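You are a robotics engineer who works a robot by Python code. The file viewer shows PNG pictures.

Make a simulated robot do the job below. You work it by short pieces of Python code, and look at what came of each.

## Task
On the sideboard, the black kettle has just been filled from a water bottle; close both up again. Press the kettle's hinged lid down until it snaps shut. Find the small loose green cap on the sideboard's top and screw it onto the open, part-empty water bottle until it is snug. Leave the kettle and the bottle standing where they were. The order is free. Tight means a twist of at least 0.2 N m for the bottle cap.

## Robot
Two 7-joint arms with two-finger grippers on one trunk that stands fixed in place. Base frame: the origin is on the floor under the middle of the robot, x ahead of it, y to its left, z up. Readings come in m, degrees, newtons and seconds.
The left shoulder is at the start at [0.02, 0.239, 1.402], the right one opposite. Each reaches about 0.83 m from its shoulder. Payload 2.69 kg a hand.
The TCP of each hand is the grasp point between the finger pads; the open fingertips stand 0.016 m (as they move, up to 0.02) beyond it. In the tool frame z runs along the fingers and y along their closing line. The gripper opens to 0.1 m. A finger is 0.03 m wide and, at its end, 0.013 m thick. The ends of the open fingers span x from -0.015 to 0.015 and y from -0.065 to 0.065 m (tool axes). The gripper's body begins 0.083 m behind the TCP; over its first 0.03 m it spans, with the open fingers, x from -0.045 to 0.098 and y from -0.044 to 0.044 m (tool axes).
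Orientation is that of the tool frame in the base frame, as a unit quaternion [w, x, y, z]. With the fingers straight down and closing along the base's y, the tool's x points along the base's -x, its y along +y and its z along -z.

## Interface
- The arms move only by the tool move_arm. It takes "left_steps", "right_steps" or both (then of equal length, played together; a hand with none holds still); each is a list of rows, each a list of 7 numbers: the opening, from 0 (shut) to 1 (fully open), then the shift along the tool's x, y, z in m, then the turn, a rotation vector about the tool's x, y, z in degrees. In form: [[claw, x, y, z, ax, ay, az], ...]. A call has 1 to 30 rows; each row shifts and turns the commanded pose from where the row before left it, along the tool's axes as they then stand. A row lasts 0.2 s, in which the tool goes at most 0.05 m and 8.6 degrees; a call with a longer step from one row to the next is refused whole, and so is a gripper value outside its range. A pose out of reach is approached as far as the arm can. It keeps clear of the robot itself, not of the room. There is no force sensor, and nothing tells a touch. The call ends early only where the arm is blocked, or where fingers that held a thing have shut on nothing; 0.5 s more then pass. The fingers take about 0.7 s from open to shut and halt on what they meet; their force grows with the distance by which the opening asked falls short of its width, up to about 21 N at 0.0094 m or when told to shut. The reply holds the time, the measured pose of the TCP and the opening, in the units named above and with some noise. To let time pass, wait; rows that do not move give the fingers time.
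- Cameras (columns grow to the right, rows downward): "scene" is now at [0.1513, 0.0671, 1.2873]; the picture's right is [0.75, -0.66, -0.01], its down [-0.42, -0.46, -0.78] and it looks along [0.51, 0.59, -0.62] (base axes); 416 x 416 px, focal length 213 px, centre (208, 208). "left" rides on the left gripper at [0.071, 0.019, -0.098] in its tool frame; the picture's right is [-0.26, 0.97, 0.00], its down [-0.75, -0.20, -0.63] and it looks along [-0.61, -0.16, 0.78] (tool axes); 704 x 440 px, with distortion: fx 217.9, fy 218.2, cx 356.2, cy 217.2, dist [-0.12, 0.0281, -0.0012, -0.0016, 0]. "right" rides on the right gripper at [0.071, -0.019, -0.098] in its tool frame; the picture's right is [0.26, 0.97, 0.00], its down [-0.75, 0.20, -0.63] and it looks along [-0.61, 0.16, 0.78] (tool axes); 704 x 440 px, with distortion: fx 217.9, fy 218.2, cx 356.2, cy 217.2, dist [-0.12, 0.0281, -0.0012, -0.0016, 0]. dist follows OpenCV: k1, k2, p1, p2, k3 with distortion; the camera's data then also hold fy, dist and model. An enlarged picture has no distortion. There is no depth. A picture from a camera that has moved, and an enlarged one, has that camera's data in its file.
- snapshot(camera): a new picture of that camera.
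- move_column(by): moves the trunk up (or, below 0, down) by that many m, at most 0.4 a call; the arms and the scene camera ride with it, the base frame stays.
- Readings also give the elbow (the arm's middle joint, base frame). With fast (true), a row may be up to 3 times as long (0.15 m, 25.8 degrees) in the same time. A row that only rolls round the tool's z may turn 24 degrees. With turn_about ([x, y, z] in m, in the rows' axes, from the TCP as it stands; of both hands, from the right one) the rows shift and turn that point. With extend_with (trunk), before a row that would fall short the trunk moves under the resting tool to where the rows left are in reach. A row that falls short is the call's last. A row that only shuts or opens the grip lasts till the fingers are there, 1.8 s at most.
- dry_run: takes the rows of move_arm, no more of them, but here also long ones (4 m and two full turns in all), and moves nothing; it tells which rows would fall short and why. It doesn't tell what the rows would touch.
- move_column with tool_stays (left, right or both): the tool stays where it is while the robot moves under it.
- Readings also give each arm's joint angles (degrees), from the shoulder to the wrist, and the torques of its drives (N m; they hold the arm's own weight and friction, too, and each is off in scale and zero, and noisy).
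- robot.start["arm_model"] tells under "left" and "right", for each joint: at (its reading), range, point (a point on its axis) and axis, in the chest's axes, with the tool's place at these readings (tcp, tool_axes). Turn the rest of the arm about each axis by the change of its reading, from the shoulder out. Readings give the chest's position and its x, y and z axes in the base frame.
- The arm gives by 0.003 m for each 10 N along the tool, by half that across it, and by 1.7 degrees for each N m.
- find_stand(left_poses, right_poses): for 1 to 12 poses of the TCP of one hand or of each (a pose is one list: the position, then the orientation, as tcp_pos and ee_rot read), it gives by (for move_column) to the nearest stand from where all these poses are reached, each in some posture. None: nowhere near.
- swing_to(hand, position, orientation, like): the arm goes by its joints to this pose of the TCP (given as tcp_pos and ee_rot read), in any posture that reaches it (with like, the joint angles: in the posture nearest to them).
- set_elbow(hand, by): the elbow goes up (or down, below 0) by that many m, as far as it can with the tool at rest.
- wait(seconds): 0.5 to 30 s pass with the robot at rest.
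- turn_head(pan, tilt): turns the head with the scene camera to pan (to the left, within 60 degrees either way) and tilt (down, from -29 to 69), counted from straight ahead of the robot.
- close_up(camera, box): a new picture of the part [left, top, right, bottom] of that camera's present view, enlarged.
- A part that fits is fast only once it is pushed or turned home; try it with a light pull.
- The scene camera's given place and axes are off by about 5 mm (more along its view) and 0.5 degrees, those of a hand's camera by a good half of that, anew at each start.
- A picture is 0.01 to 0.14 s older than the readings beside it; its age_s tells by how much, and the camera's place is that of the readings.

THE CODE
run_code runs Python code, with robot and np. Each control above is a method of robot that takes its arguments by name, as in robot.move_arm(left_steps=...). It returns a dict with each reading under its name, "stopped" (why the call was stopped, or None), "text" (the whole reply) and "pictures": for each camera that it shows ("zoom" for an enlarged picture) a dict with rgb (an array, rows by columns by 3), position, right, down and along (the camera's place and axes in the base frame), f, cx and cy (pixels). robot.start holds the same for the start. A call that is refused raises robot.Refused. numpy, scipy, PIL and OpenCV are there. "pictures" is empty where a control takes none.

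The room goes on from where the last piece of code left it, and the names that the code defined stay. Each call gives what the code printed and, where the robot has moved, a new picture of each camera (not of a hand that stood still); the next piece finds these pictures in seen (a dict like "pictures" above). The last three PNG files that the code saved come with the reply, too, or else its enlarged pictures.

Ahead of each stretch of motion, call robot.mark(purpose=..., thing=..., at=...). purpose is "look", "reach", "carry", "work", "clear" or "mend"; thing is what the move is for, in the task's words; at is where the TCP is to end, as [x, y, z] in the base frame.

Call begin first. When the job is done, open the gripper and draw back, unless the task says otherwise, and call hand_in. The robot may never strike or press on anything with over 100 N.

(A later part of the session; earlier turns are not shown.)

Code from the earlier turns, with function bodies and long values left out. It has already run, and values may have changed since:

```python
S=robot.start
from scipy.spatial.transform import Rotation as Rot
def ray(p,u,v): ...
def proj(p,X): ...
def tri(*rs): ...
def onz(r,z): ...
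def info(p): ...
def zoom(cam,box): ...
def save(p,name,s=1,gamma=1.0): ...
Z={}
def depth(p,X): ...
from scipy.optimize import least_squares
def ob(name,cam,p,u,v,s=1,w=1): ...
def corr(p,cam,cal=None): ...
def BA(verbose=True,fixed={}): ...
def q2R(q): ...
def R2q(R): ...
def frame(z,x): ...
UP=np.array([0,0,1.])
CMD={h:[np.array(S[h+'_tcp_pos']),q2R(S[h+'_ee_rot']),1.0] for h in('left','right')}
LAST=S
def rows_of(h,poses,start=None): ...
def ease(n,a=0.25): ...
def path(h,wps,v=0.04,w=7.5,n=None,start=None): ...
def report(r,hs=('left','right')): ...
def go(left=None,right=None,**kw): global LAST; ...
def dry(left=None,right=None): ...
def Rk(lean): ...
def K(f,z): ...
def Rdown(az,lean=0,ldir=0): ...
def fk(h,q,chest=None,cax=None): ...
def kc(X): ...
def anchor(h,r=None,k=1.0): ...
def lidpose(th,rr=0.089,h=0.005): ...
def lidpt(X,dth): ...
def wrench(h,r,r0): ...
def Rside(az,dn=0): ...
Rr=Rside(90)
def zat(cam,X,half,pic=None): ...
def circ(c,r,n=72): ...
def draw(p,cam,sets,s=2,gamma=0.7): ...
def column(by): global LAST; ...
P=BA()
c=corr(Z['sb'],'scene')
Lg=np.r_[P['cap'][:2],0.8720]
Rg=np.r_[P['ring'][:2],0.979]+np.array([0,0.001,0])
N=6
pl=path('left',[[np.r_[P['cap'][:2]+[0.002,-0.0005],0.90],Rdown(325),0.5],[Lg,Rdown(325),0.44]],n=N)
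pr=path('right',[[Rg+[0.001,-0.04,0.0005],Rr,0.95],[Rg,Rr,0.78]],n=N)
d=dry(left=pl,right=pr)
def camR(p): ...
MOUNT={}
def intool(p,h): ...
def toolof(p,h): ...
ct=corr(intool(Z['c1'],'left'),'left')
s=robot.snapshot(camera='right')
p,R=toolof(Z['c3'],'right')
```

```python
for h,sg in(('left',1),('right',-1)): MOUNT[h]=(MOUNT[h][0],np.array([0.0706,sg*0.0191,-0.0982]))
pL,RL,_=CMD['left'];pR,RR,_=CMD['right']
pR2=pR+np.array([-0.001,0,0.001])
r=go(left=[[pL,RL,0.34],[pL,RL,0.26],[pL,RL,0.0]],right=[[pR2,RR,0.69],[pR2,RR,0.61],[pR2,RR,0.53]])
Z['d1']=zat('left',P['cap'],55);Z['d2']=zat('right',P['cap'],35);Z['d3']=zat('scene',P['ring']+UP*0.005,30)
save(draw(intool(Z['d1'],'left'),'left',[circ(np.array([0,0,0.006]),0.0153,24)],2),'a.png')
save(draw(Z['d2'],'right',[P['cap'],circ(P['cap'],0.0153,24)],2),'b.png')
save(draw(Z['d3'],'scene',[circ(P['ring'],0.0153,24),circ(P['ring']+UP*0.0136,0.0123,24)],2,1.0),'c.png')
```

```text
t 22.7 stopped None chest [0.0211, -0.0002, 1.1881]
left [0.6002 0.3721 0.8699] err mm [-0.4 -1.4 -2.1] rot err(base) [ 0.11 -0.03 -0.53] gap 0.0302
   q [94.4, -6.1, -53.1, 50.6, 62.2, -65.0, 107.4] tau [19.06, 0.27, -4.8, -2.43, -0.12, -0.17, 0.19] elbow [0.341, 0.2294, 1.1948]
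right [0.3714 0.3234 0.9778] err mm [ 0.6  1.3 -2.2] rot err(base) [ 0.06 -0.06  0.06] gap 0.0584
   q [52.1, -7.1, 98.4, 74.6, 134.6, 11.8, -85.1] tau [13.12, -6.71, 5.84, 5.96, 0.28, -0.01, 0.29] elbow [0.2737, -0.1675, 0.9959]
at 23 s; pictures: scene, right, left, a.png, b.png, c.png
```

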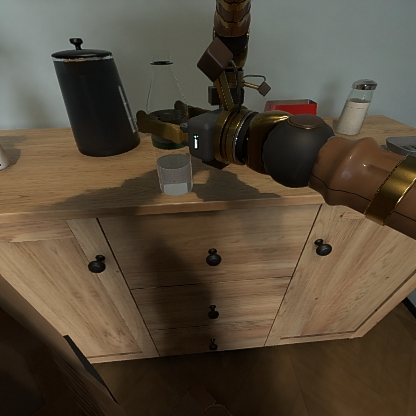

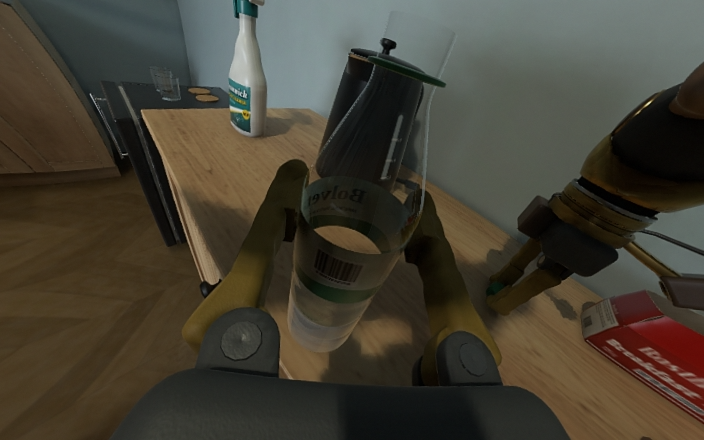

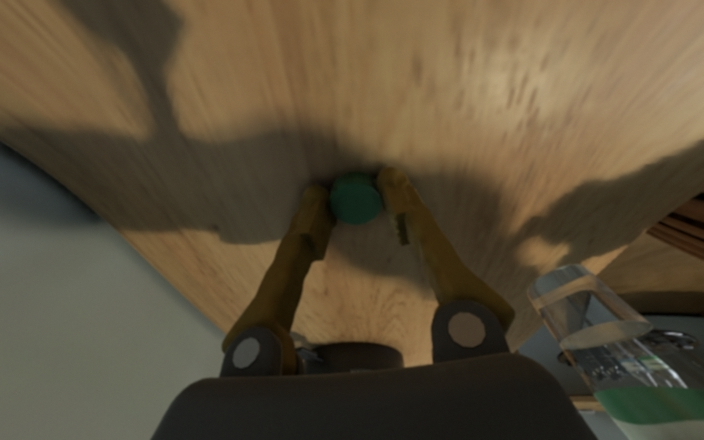

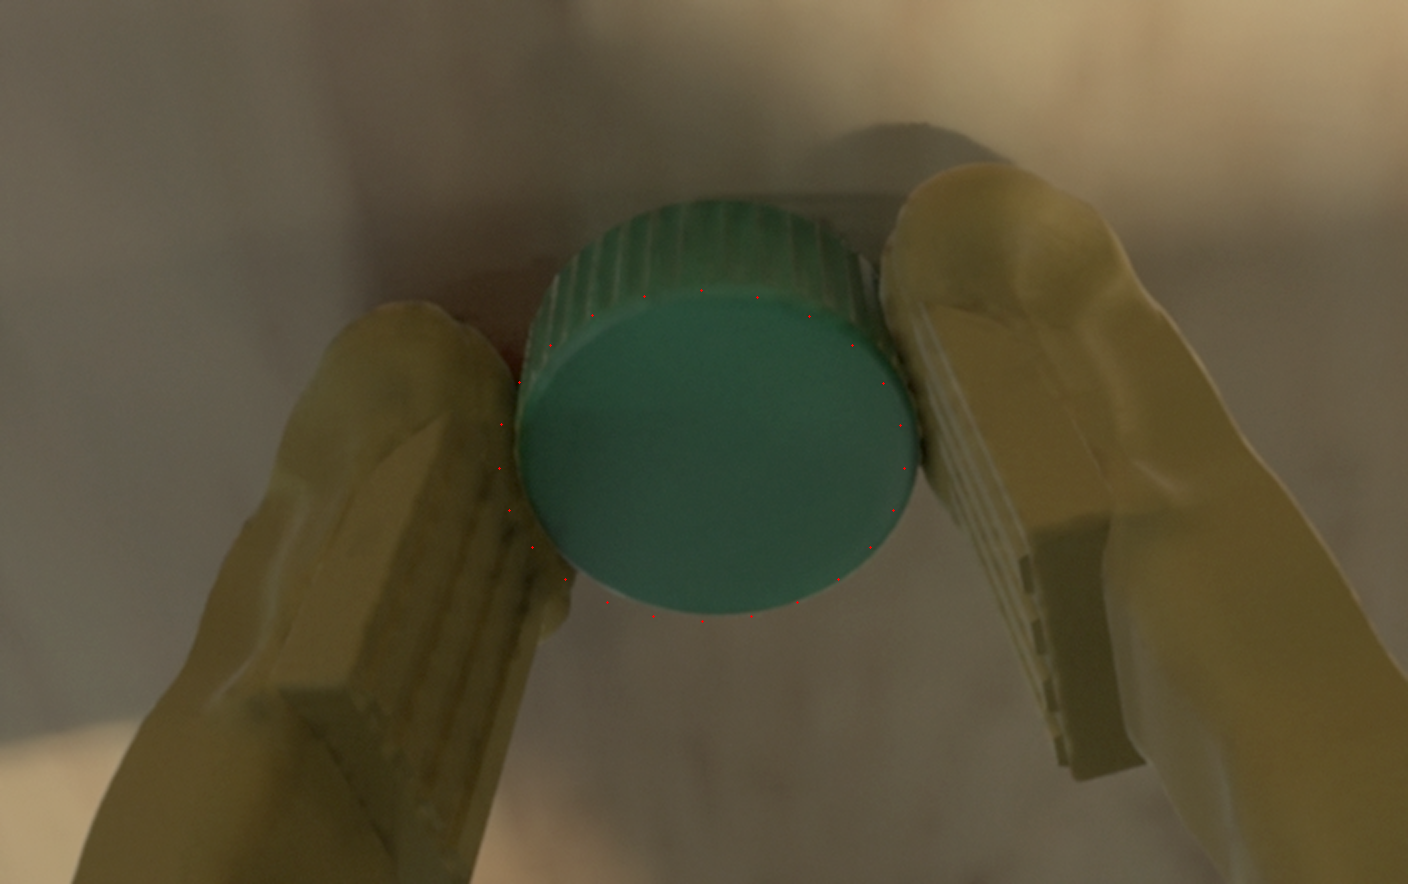

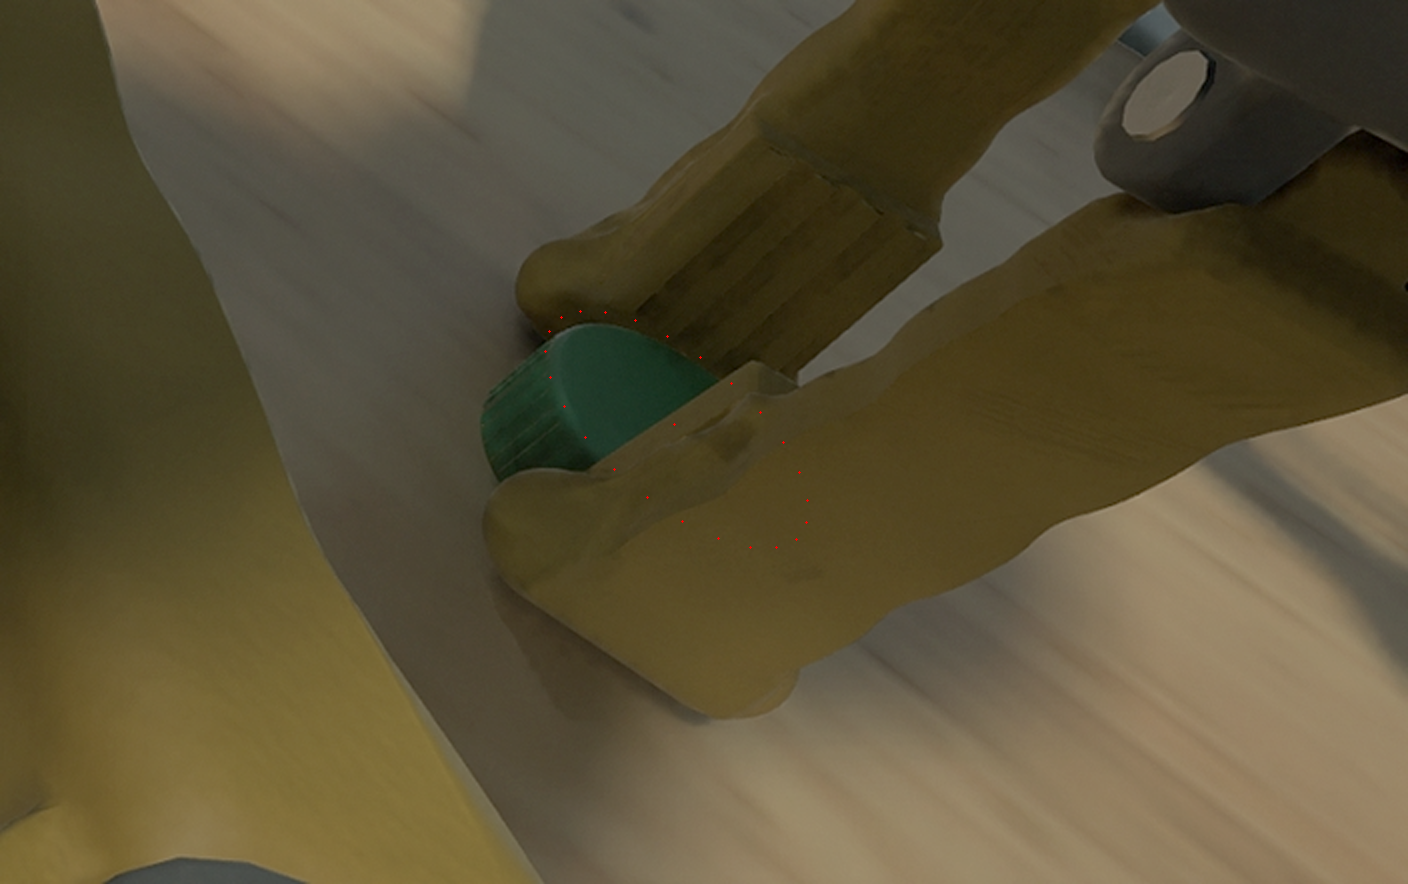

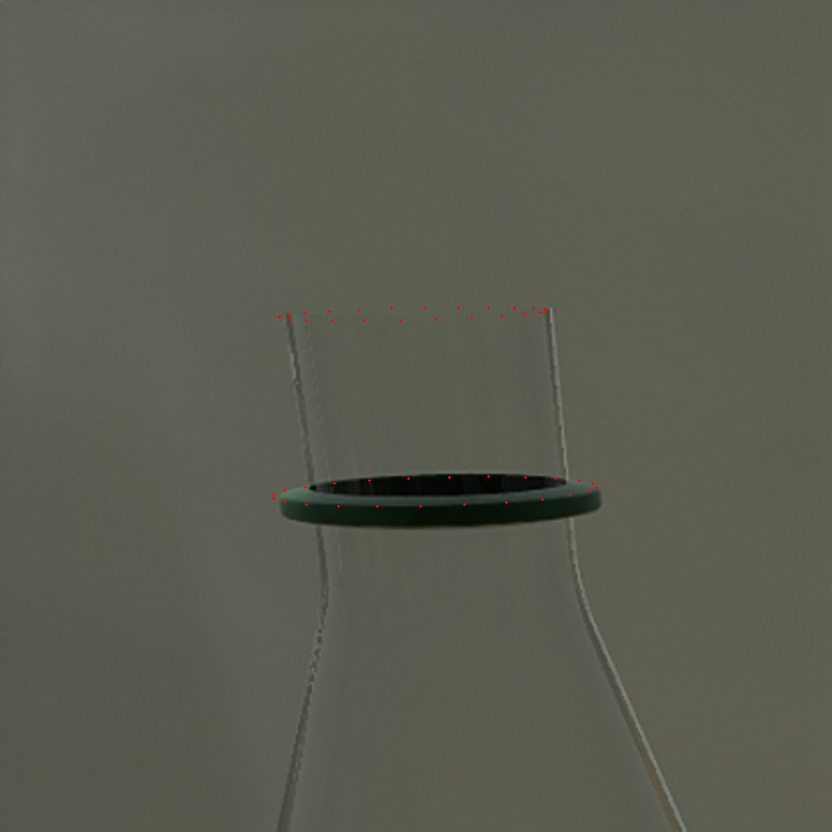

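```python
CMD['left'][0]=CMD['left'][0]+np.array([-0.0005,-0.0012,-0.0022]);CMD['right'][0]=CMD['right'][0]+np.array([0.0008,0.001,-0.002])
ring=P['ring']+np.array([0.0003,-0.0004,0])
hov=np.r_[ring[:2],1.089]
pl=path('left',[[np.array([0.588,0.370,0.94]),Rdown(332),0],[np.array([0.51,0.352,1.06]),Rdown(352),0],[np.array([0.42,0.332,1.104]),Rdown(8),0],[hov,Rdown(15),0]],n=15)
d=dry(left=pl)
if 'every row' in d['text']:
    robot.mark(purpose='carry',thing='green cap',at=[float(ring[0]),float(ring[1]),1.075])
    r=go(left=pl);print([l for l in r['text'].split('\n') if 'allow' in l])
    def views(tag):
        Z[tag+'s']=zoom('scene',[130,8,194,72]);Z[tag+'l']=zoom('left',[300,130,410,240]);Z[tag+'r']=zoom('right',[350,0,490,95])
        save(Z[tag+'s'],'a.png',2,0.7);save(Z[tag+'l'],'b.png',2,0.7);save(Z[tag+'r'],'c.png',2,0.7)
    views('e')
```

```text
every row is in reach
t 27.2 stopped None chest [0.021, -0.0, 1.1877]
left [0.3706 0.3229 1.0901] err mm [-1.5  2.2  1.1] rot err(base) [-0.1  -0.13 -0.41] gap 0.0302
   q [159.2, -14.7, -27.4, 121.4, 30.3, -48.9, 151.8] tau [9.87, 0.38, -3.14, -4.03, -0.11, -0.13, 0.2] elbow [0.1543, 0.1704, 1.4698]
["left joints allow a turn about the tool's z of: [360.0, -20.0]"]
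at 27 s; pictures: scene, right, left, a.png, b.png, c.png
```

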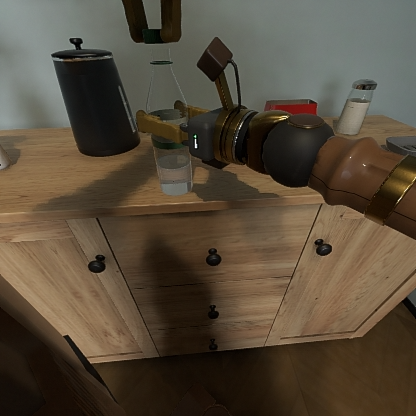

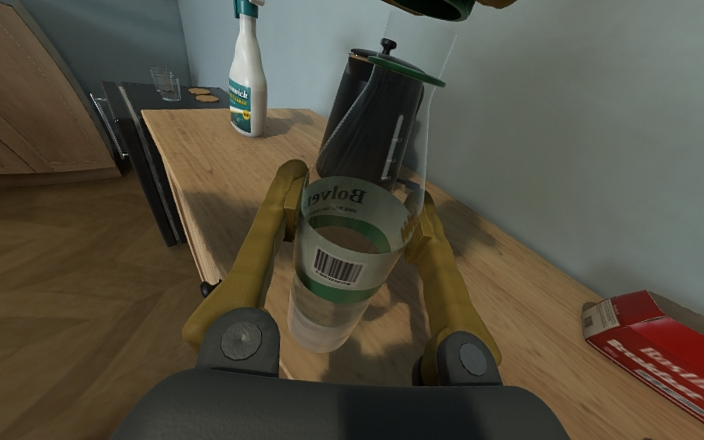

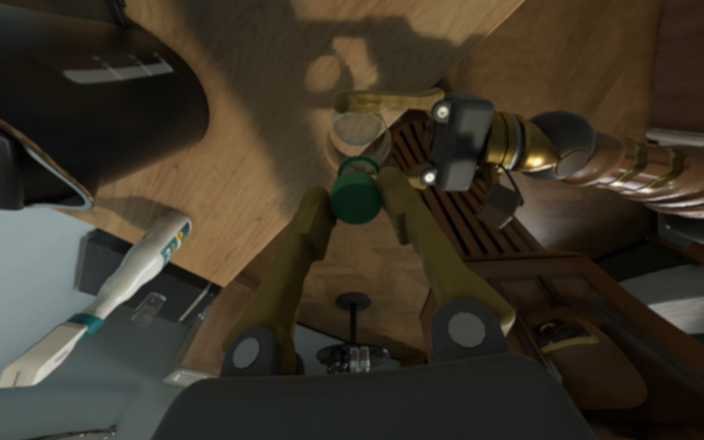

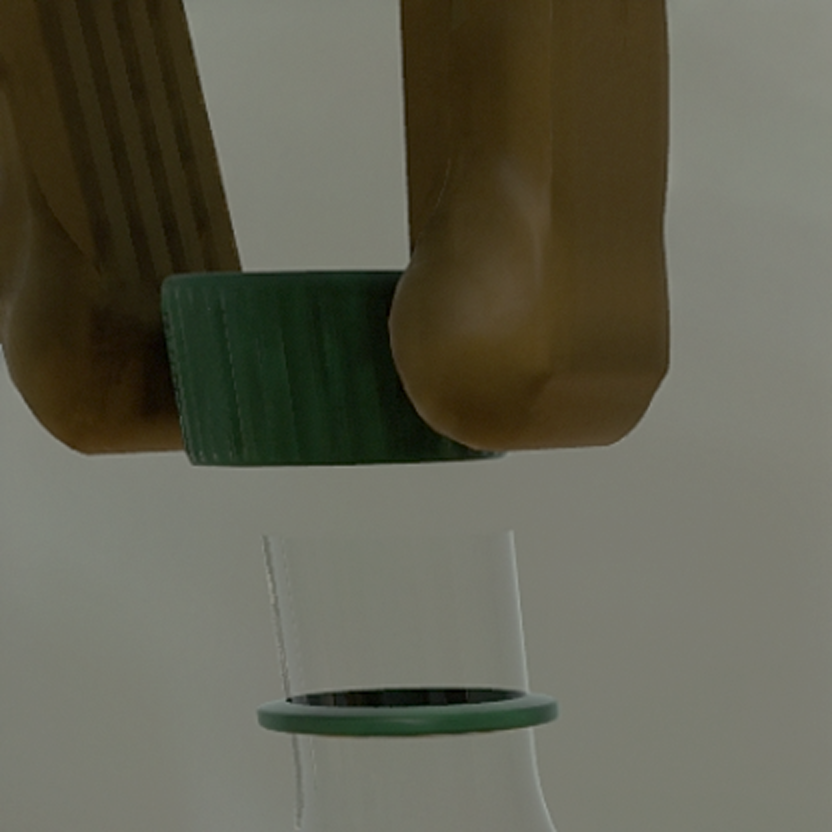

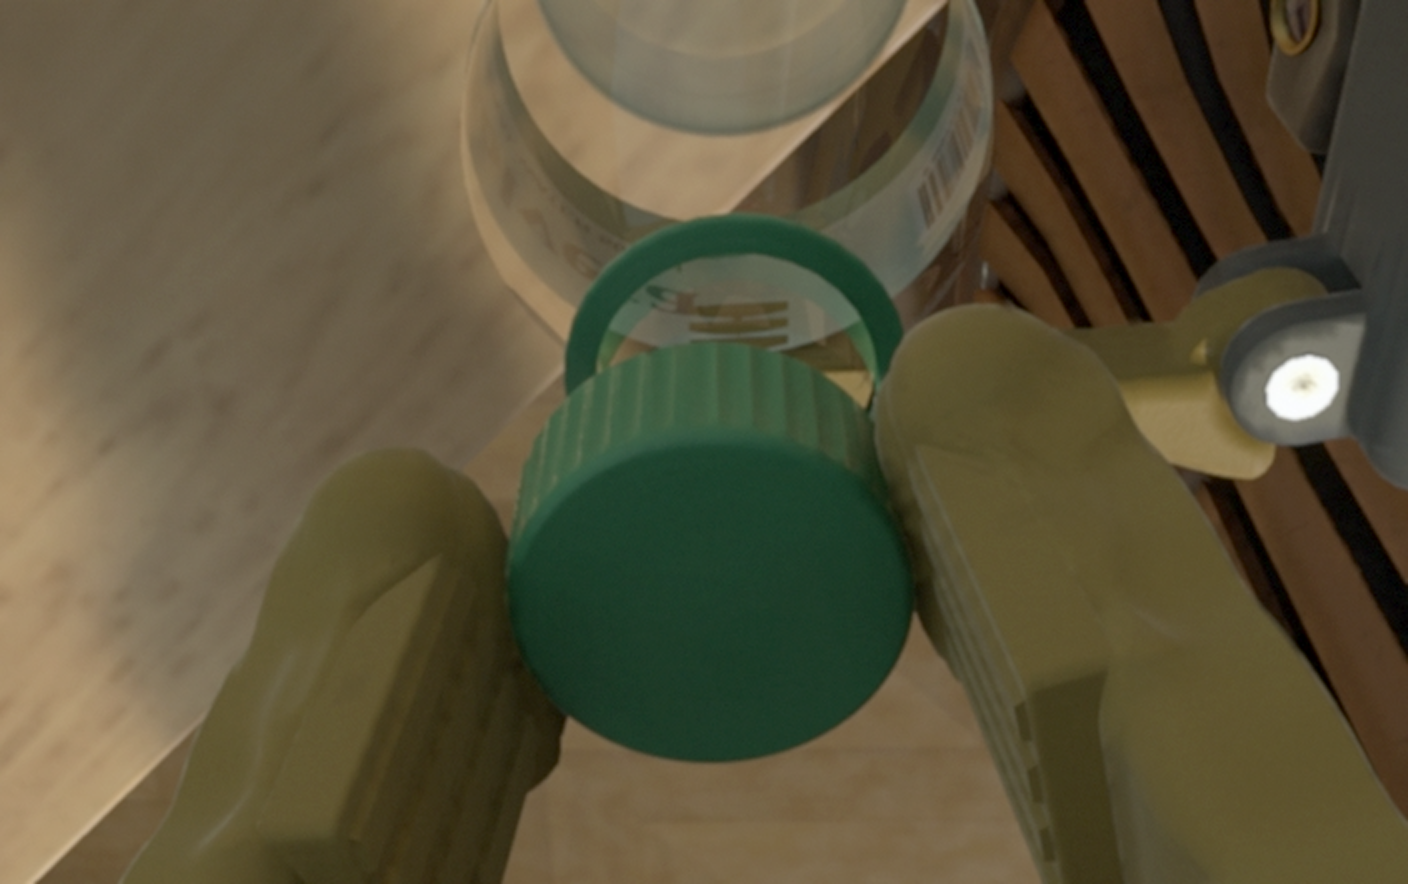

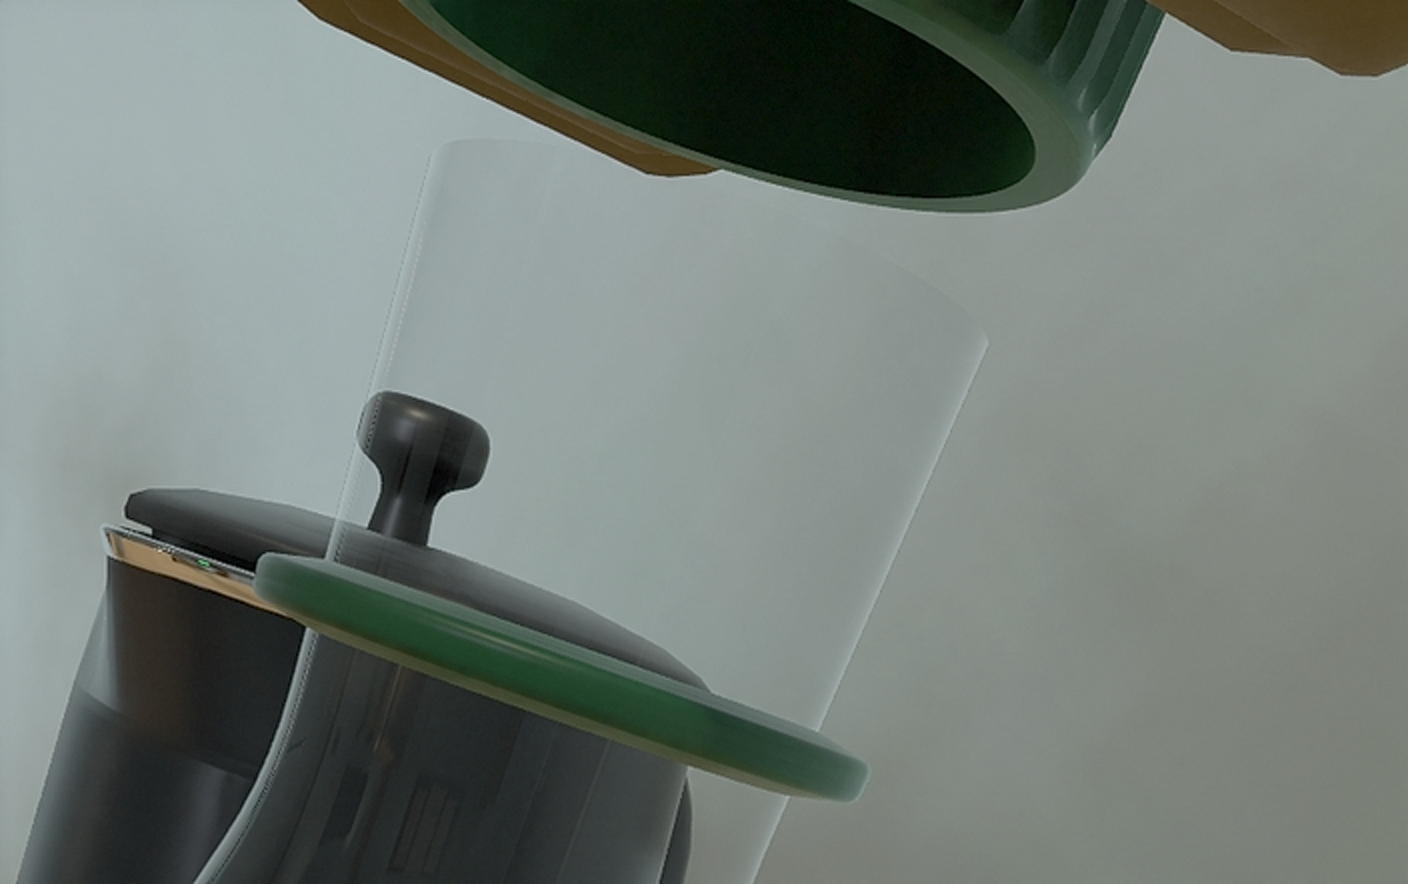

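```python
def cdist(p,c,r,pts,s=2,nrm=None):
    C=circ(np.zeros(3),r,360)
    if nrm is not None: C=Rot.from_rotvec(np.r_[nrm,0]).apply(C)
    uv=proj(p,C+c)*s;a=uv;b=np.roll(uv,-1,0);out=[]
    for q in np.array(pts,float):
        t=np.clip(((q-a)*(b-a)).sum(1)/((b-a)**2).sum(1),0,1);dd=q-(a+t[:,None]*(b-a));i=np.argmin((dd**2).sum(1))
        e=b[i]-a[i];out.append(np.linalg.norm(dd[i])*np.sign(e[0]*dd[i][1]-e[1]*dd[i][0]))
    return np.array(out)
cs,cl,cr=corr(Z['es'],'scene'),corr(Z['el'],'left'),corr(Z['er'],'right')
def f(x):
    g=x[0:3];d=x[3:6];sl=x[6:9];sr=x[9:12];rr,rc,ri,rn,hm,hc=x[12:18];tilt=x[18:20]
    R=[(g-ring)/0.002,sl/0.002,sr/0.002,[(rc-0.0152)/0.0002,(hc-0.0127)/0.0004],tilt/0.03]
    e=[cdist(cs,g,rr,[(257,711),(557,705),(407,688)]),cdist(cs,g+UP*hm,rn,[(262,537),(513,533)]),cdist(cs,g+d,rc,[(190,463),(506,457),(350,464)],nrm=tilt),
       cdist(cr,g+sr+d,rc,[(403,0),(720,168),(860,202),(970,212),(1050,199),(1088,165)],nrm=tilt),
       cdist(cr,g+sr+d,ri,[(432,0),(600,112),(800,177),(950,198),(1020,185),(1036,155),(1000,85),(930,37),(852,0)],nrm=tilt),
       cdist(cr,g+sr+UP*hm,rn,[(432,152),(480,138),(560,146),(900,270),(988,342)]),
       cdist(cr,g+sr,rr,[(259,554),(325,561),(820,732),(871,763)]),
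       cdist(cl,g+sl-UP*0.0015,rr,[(566,370),(600,275),(735,213),(860,260),(903,335)]),
       cdist(cl,g+sl+d,rc,[(725,341),(600,372),(545,425),(850,395)],nrm=tilt),
       cdist(cl,g+sl+d+UP*hc,rc,[(508,590),(710,762),(914,590),(560,708),(860,708)],nrm=tilt)]
    # horizontal extremes in the scene view
    for c_,r_,lo,hi in((g,rr,257,557),(g+UP*hm,rn,262,513),(g+d,rc,189,507)):
        uv=proj(cs,circ(c_,r_,180))*2;e.append(np.array([uv[:,0].min()-lo,uv[:,0].max()-hi]))
    return np.concatenate(R+[np.concatenate(e)/2])
x0=np.r_[ring,-0.002,0.002,0.02,np.zeros(6),0.015,0.0152,0.013,0.0122,0.0137,0.0127,0,0]
s=least_squares(f,x0,x_scale=0.001,diff_step=None,loss='soft_l1')
print(s.x[:3],'d mm',s.x[3:6]*1000,s.x[6:12]*1000,s.x[12:18]*1000,np.degrees(s.x[18:]));print(np.round(s.fun,1))
print(np.sqrt(np.diag(np.linalg.inv(s.jac.T@s.jac)))[3:6]*1000)
FIT=s.x
```

```text
[0.3718 0.3211 1.048 ] d mm [-1.4593  2.3737 19.5553] [-1.0129  0.3296  1.6169  1.5847  0.0782  0.8662] [15.2442 15.2746 13.3979 12.301  13.8816 12.9387] [ 0.1734 -0.0438]
[-0.2  0.2  0.  -0.5  0.2  0.8  0.8  0.   0.4  0.4  0.6  0.1 -0.   0.4
  1.7  1.2 -0.   1.1  0.4  0.2 -0.4  0.3 -0.4 -0.   0.4  1.3 -1.   0.
 -0.6  0.7 -0.7 -1.6  1.6 -1.  -0.1  1.6  0.2 -0.8 -0.8  2.3 -0.1 -3.7
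 -3.3 -1.9 -4.2  0.5  0.3 -0.3 -0.2 -0.   0.7  0.1 -0.1 -0.2 -1.   0.2
 -0.   0.   0.2 -0.8  0.9 -1.  -0.2  0.6  0.8]
[0.1308 0.1305 0.1681]
at 27 s; pictures: none, as the robot has not moved
```

```python
r_h=r
p0,R0,_=CMD['left'];c=np.array([0.00146,-0.00237,0])
r=go(left=[[p0+c*0.8-UP*0.001,R0,0],[p0+c-UP*0.003,R0,0],[p0+c-UP*0.0055,R0,0],[p0+c-UP*0.0085,R0,0]])
print('F',wrench('left',r,r_h))
views('f')
```

```text
t 28.3 stopped None chest [0.0209, 0.0005, 1.1871]
left [0.3709 0.3205 1.0828] err mm [-2.7  2.2  2.3] rot err(base) [ 0.16 -0.33 -0.41] gap 0.0302
   q [158.3, -14.7, -26.8, 121.4, 31.0, -47.6, 151.8] tau [7.91, 1.28, -2.72, -2.47, -0.06, 0.22, 0.07] elbow [0.159, 0.1696, 1.4745]
F [ 1.1957  1.2307 -8.1466]
at 28 s; pictures: scene, right, left, a.png, b.png, c.png
```

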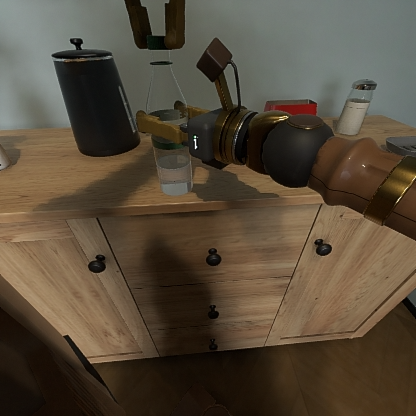

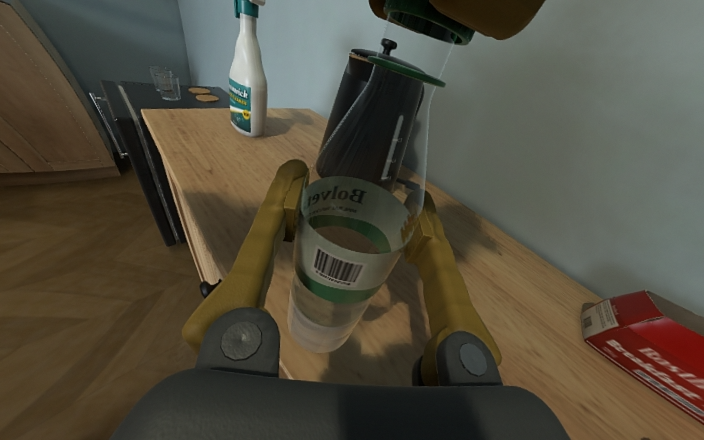

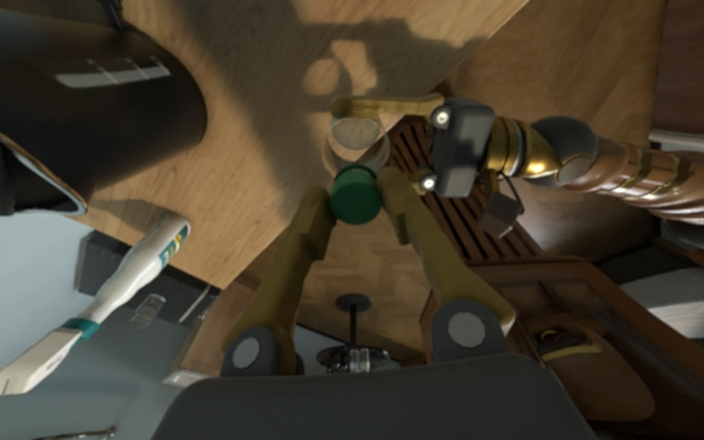

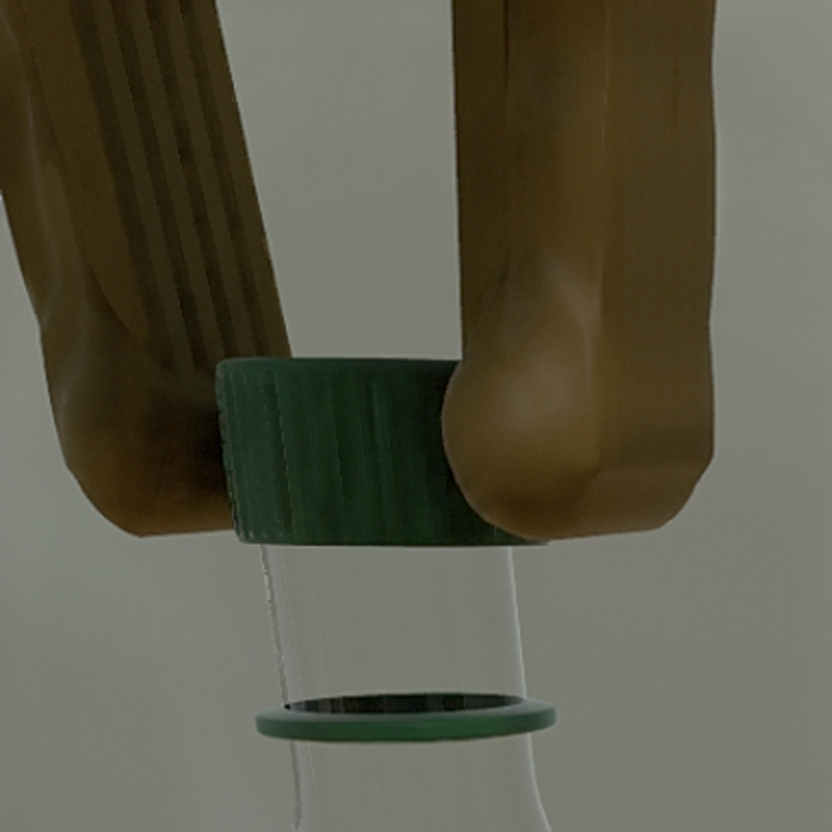

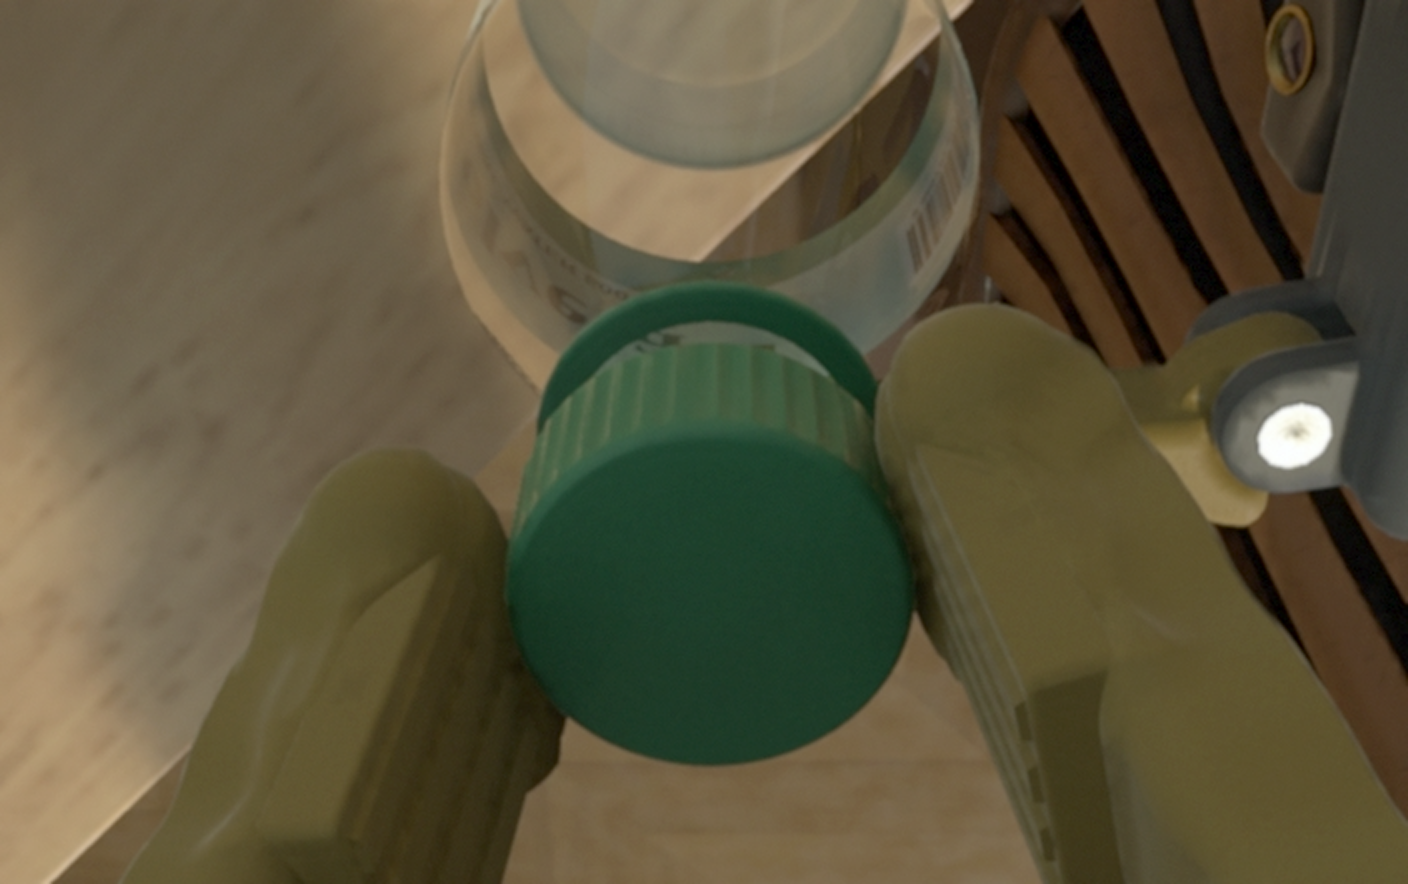

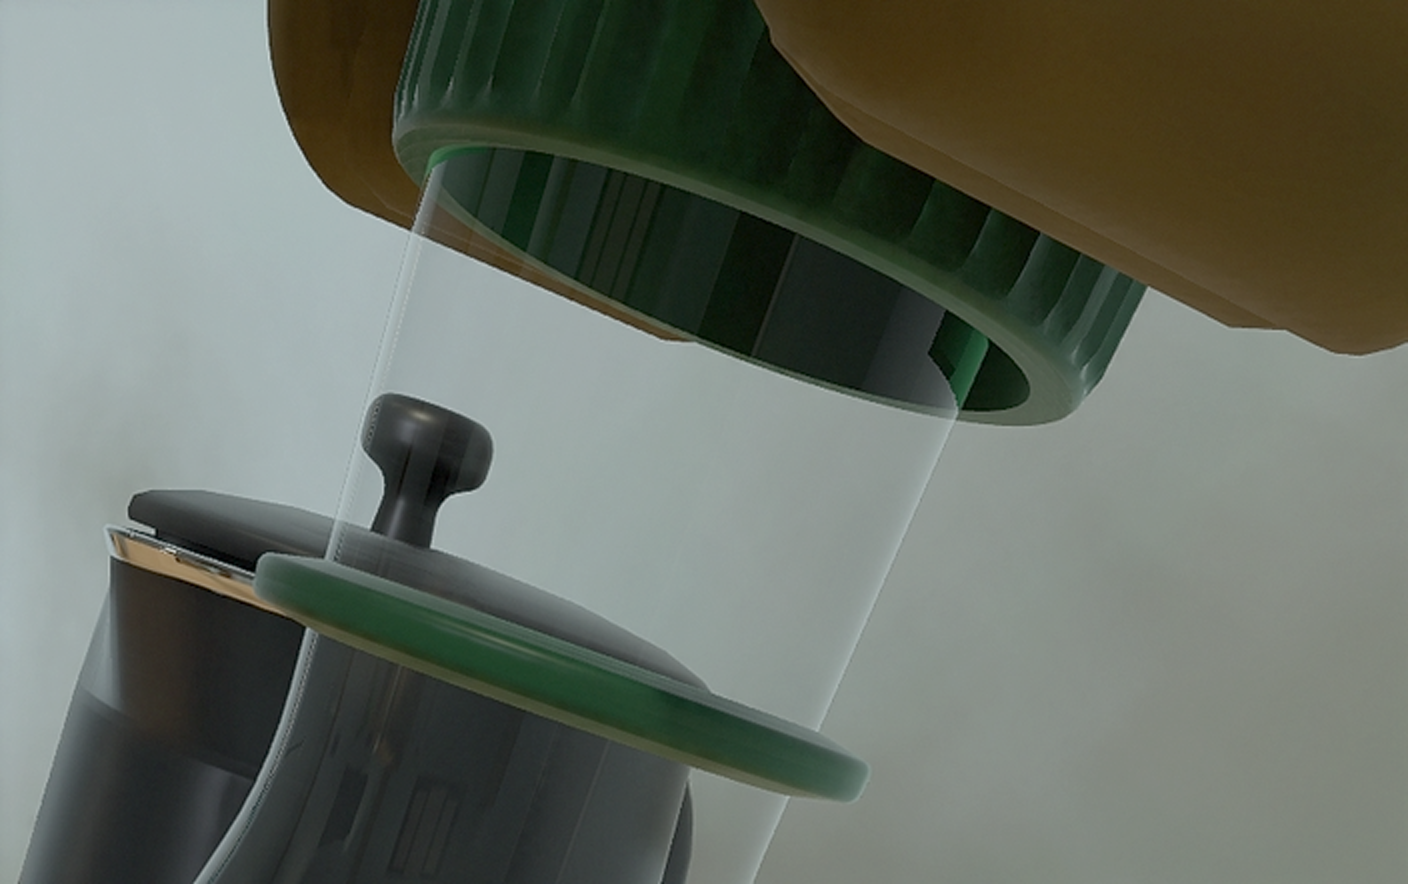

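```python
def capfit(tag,sc,rt,lf,d0=(0,0,0.0135)):
    cs,cl,cr=corr(Z[tag+'s'],'scene'),corr(Z[tag+'l'],'left'),corr(Z[tag+'r'],'right')
    rr,rc,ri,rn,hm,hc=FIT[12:18]
    def f(x):
        g=x[0:3];d=x[3:6];sl=x[6:9];sr=x[9:12];tilt=x[12:14];n=Rot.from_rotvec(np.r_[tilt,0]).apply(UP)
        R=[(g-ring)/0.002,sl/0.002,sr/0.002,tilt/0.08];e=[]
        for cam,sh,dd in((cs,0,sc),(cr,sr,rt),(cl,sl,lf)):
            for k,pts in dd.items():
                ext=k.endswith('_x');k=k.replace('_x','')
                c_,r_,t_={'ring':(g,rr,None),'ringb':(g-UP*0.0015,rr,None),'out':(g+d,rc,tilt),'in':(g+d,ri,tilt),'top':(g+d+n*hc,rc,tilt),'mouth':(g+UP*hm,rn,None)}[k]
                if ext:
                    uv=proj(cam,circ(c_+sh,r_,180))*2;e.append(np.array([uv[:,0].min()-pts[0],uv[:,0].max()-pts[1]]))
                else: e.append(cdist(cam,c_+sh,r_,pts,nrm=t_))
        return np.concatenate(R+[np.concatenate(e)/2])
    s=least_squares(f,np.r_[FIT[:3],d0,FIT[6:12],0,0],x_scale=0.001,loss='soft_l1')
    print(s.x[:3],'d mm',s.x[3:6]*1000,s.x[6:12]*1000,'tilt',np.degrees(s.x[12:]));print(np.round(s.fun,1))
    return s.x
x=capfit('f',{'ring':[(255,717),(556,711),(405,694)],'ring_x':(255,556),'out':[(236,540),(550,540),(400,546)],'out_x':(235,551)},
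 {'ring':[(259,554),(325,561),(820,732),(871,763)],'out':[(395,148),(420,188),(700,342),(850,399),(1000,426),(1060,419),(1084,395)],'in':[(428,160),(480,145),(600,163),(750,212),(900,282),(990,340),(1031,390),(990,411),(850,390),(700,336),(520,248)]},
 {'ringb':[(539,420),(580,335),(715,282),(820,315),(878,380)],'out':[(725,343),(600,372),(545,420),(850,392)],'top':[(507,590),(710,765),(914,590),(560,710),(860,711)]})
```

```text
[0.3705 0.3205 1.0481] d mm [ 1.5965  0.2504 13.447 ] [0.2448 0.3897 1.4443 2.0934 0.05   0.3667] tilt [0.3146 1.9263]
[-0.8 -0.1  0.1  0.1  0.2  0.7  1.   0.   0.2  0.1  0.4  0.8  2.7  0.5
 -1.5 -0.   0.6  2.   0.1  1.5 -0.1 -2.9 -3.9 -3.7 -2.1  1.2  0.2  0.8
 -1.6  0.1  1.2 -4.9 -3.6  0.4 -0.2 -0.2  0.4  0.7  0.1 -0.1 -1.1  0.2
 -0.2  1.1  0.2 -0.9 -1.   0.9 -0.3  0.1  1.5  1.4 -1.  -0.1 -0.3 -0.1
  0.4]
at 28 s; pictures: none, as the robot has not moved
```

```python
p0,R0,_=CMD['left'];c=np.array([-0.0014,-0.0002,0])
r=go(left=[[p0+c*0.7+UP*0.001,R0,0],[p0+c+UP*0.001,R0,0],[p0+c-UP*0.0005,R0,0],[p0+c-UP*0.002,R0,0]])
print('F',wrench('left',r,r_h))
views('g')
```

```text
t 29.4 stopped None chest [0.0214, 0.0008, 1.187]
left [0.3707 0.3217 1.079 ] err mm [-1.5  3.6  0.5] rot err(base) [ 0.04 -0.34 -0.41] gap 0.0302
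   q [158.3, -14.6, -26.7, 122.1, 31.3, -46.9, 151.5] tau [9.91, 0.52, -2.97, -3.16, -0.07, -0.07, 0.11] elbow [0.159, 0.1696, 1.4745]
F [-0.0033  0.1424 -2.3811]
at 29 s; pictures: scene, right, left, a.png, b.png, c.png
```

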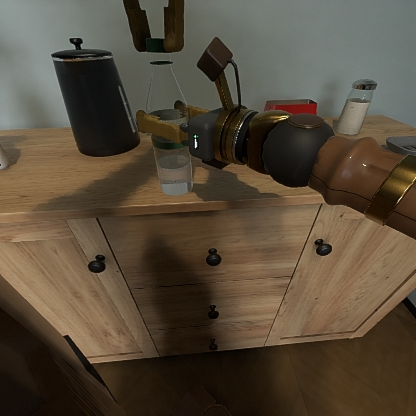

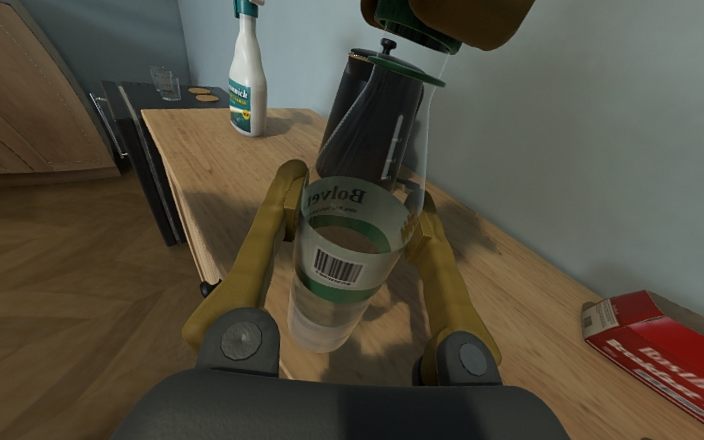

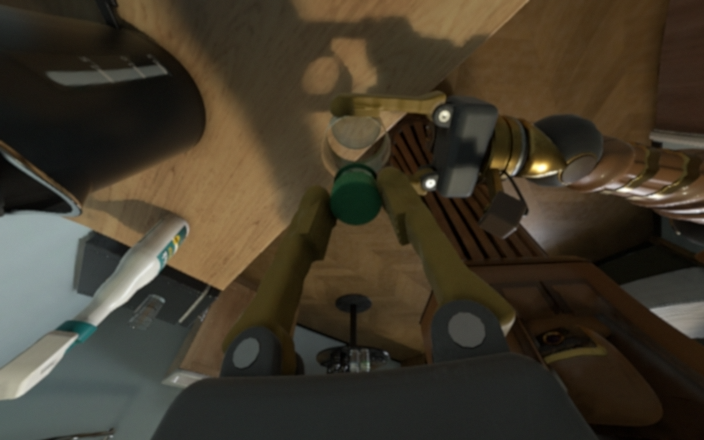

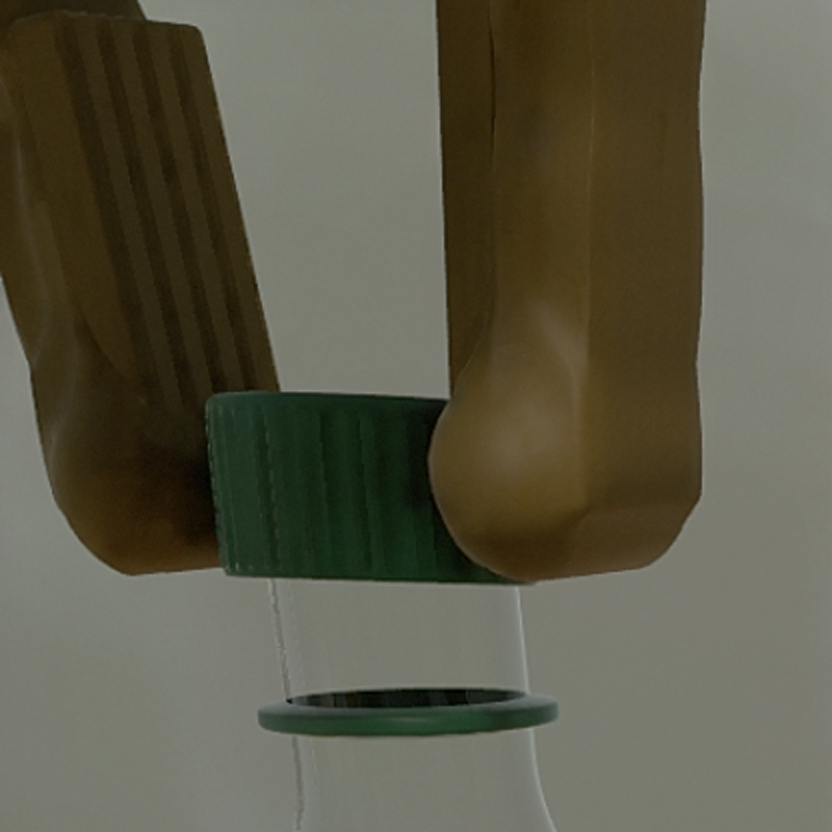

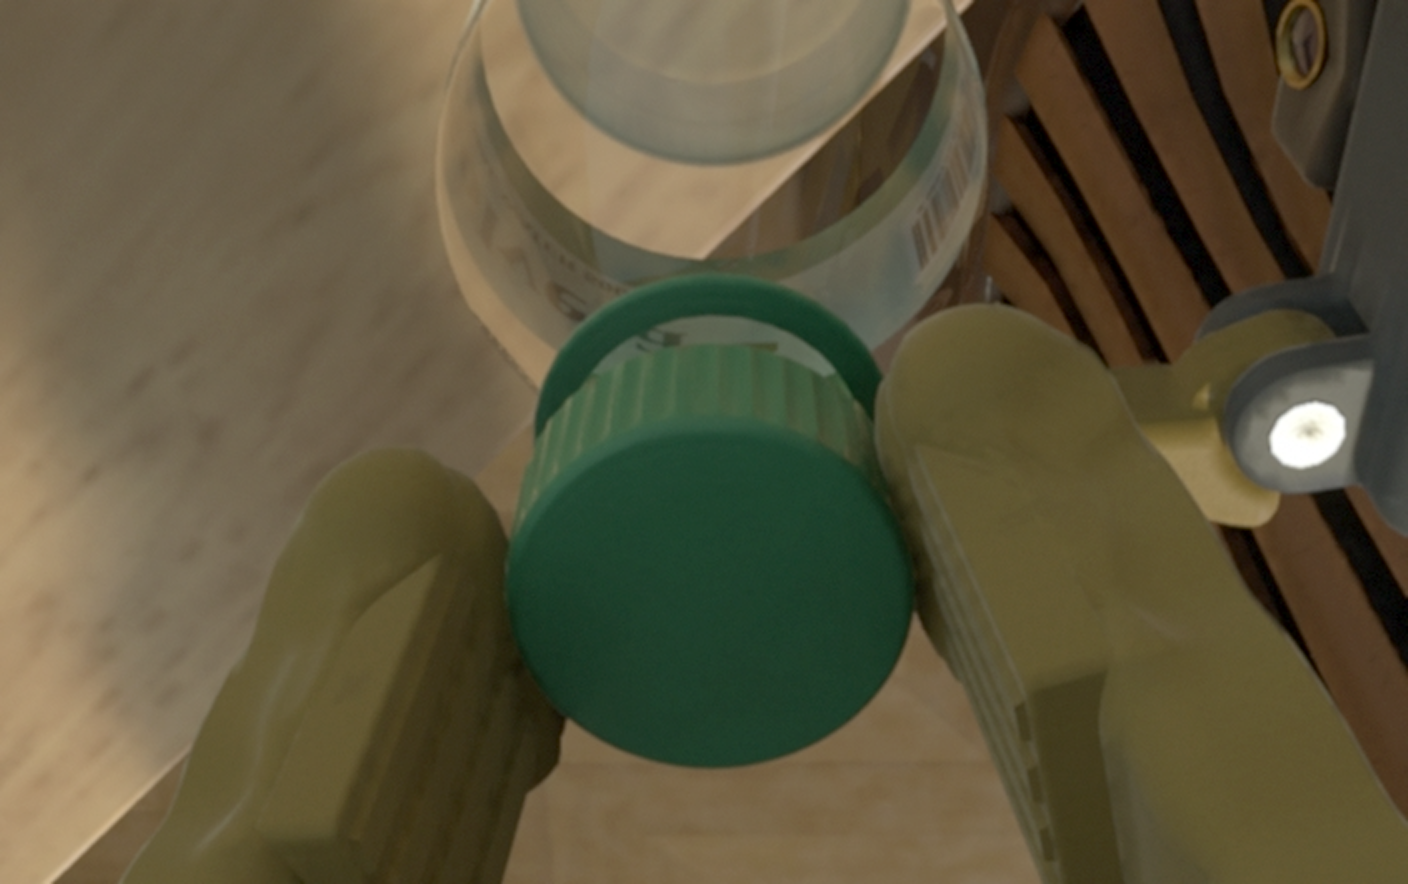

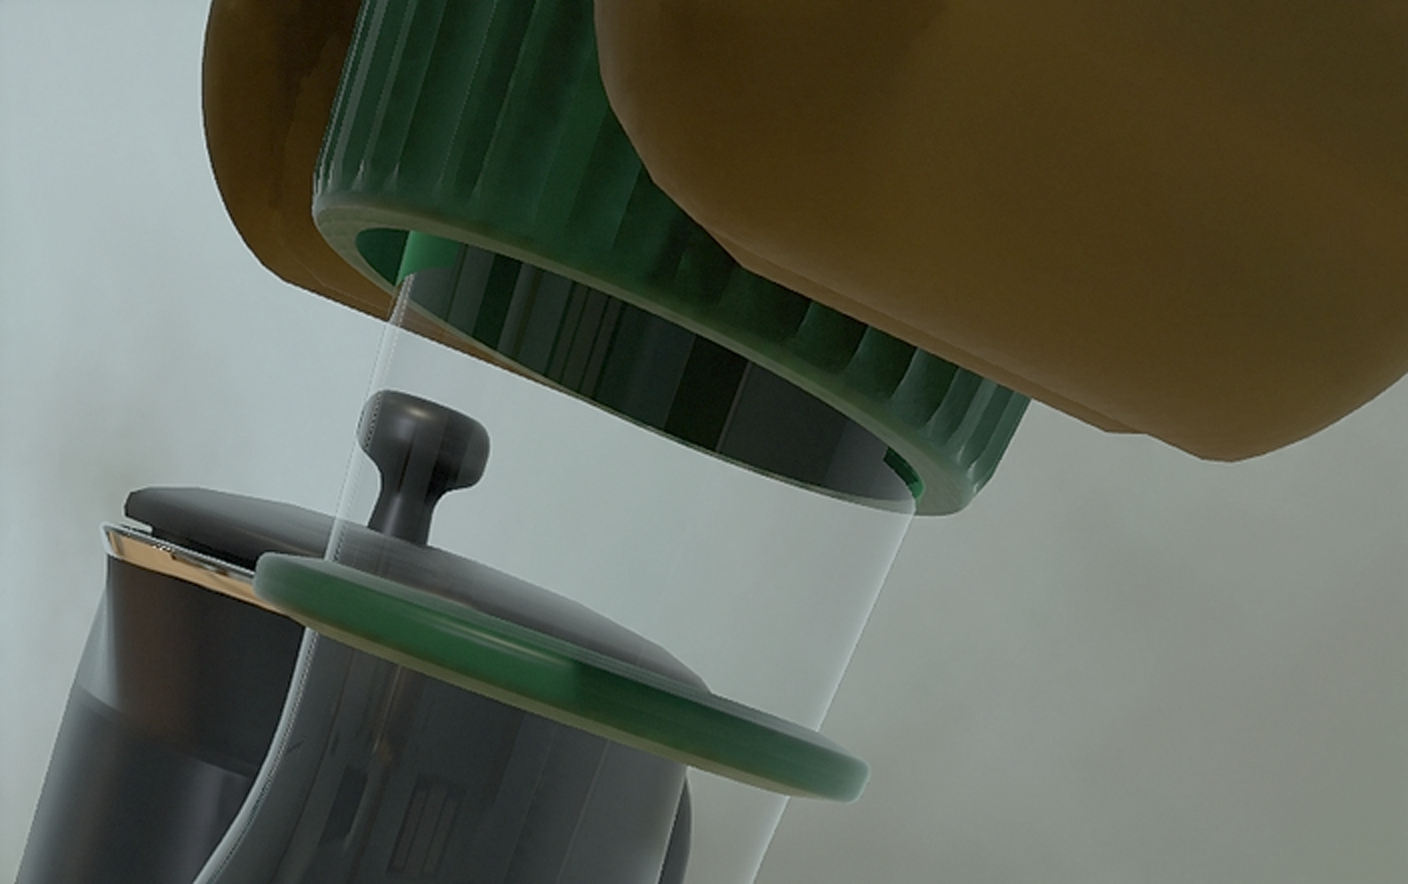

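```python
x=capfit('g',{'ring':[(257,711),(558,705),(407,688)],'ring_x':(257,558),'out':[(224,573),(536,583),(400,582),(300,578)],'out_x':(223,538),'top':[(205,399),(280,392),(400,395)]},
 {'ring':[(259,554),(325,561),(820,732),(871,763)],'out':[(314,222),(345,261),(400,302),(550,385),(750,471),(880,507),(945,516),(972,503)],'in':[(356,240),(400,228),(500,250),(650,307),(800,388),(890,450),(922,490),(880,499),(750,465),(550,380),(430,304)]},
 {'ringb':[(535,420),(580,325),(715,274),(820,305),(882,375)],'out':[(725,345),(600,374),(545,420),(850,392)],'top':[(506,585),(710,768),(913,585),(560,710),(860,713)]},d0=(0,0,0.0105))
```

```text
[0.3705 0.3199 1.0483] d mm [-0.9568  0.1988 10.1436] [0.7363 0.67   1.434  2.5492 2.6093 0.4051] tilt [-0.2411  3.9799]
[-0.8 -0.4  0.2  0.4  0.3  0.7  1.3  1.3  0.2 -0.1  0.9  0.9  2.9  0.3
 -1.9  0.1 -0.5 -0.1 -1.4 -1.3  0.8  0.1 -1.5 -3.7 -4.4 -1.8 -5.4 -4.6
 -1.7 -0.4 -0.5 -0.6  0.2  0.2  1.6  0.1 -3.9  0.3  0.8 -0.3 -0.8  1.5
  2.   0.3 -0.  -0.  -0.4  2.8  0.8  0.2 -0.9 -0.7  0.7 -0.7  0.2  2.7
  2.2 -0.7  0.1 -0.4 -0.5  0.5]
at 29 s; pictures: none, as the robot has not moved
```

```python
r_g=r
p0,R0,_=CMD['left'];CC=np.array([0,0,0.0125]);c0=p0+R0@CC
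axl=np.array([-0.12,0.993,0])
def cp(c,R,g=0): return [c-R@CC,R,g]
pl=[]
for s_,dz in((0.45,0.0008),(0.9,0.0022),(1,0.004),(1,0.0055)):
    R=Rot.from_rotvec(-np.radians(3.8)*s_*axl).as_matrix()@R0
    pl.append(cp(c0+np.array([0.0003,-0.0002,0])*s_-UP*dz,R))
r=go(left=pl)
print('F',wrench('left',r,r_g))
views('h')
```

```text
t 30.5 stopped None chest [0.0212, 0.0007, 1.1871]
left [0.3701 0.3214 1.0767] err mm [-1.5  3.6  3.7] rot err(base) [-0.05 -0.1  -0.4 ] gap 0.0302
   q [160.1, -13.6, -25.5, 125.2, 33.5, -41.7, 149.4] tau [8.22, 0.16, -1.03, -2.01, 0.35, -0.15, 0.2] elbow [0.1552, 0.1707, 1.4755]
F [ 2.3927 -2.5757 -7.6044]
at 30 s; pictures: scene, right, left, a.png, b.png, c.png
```

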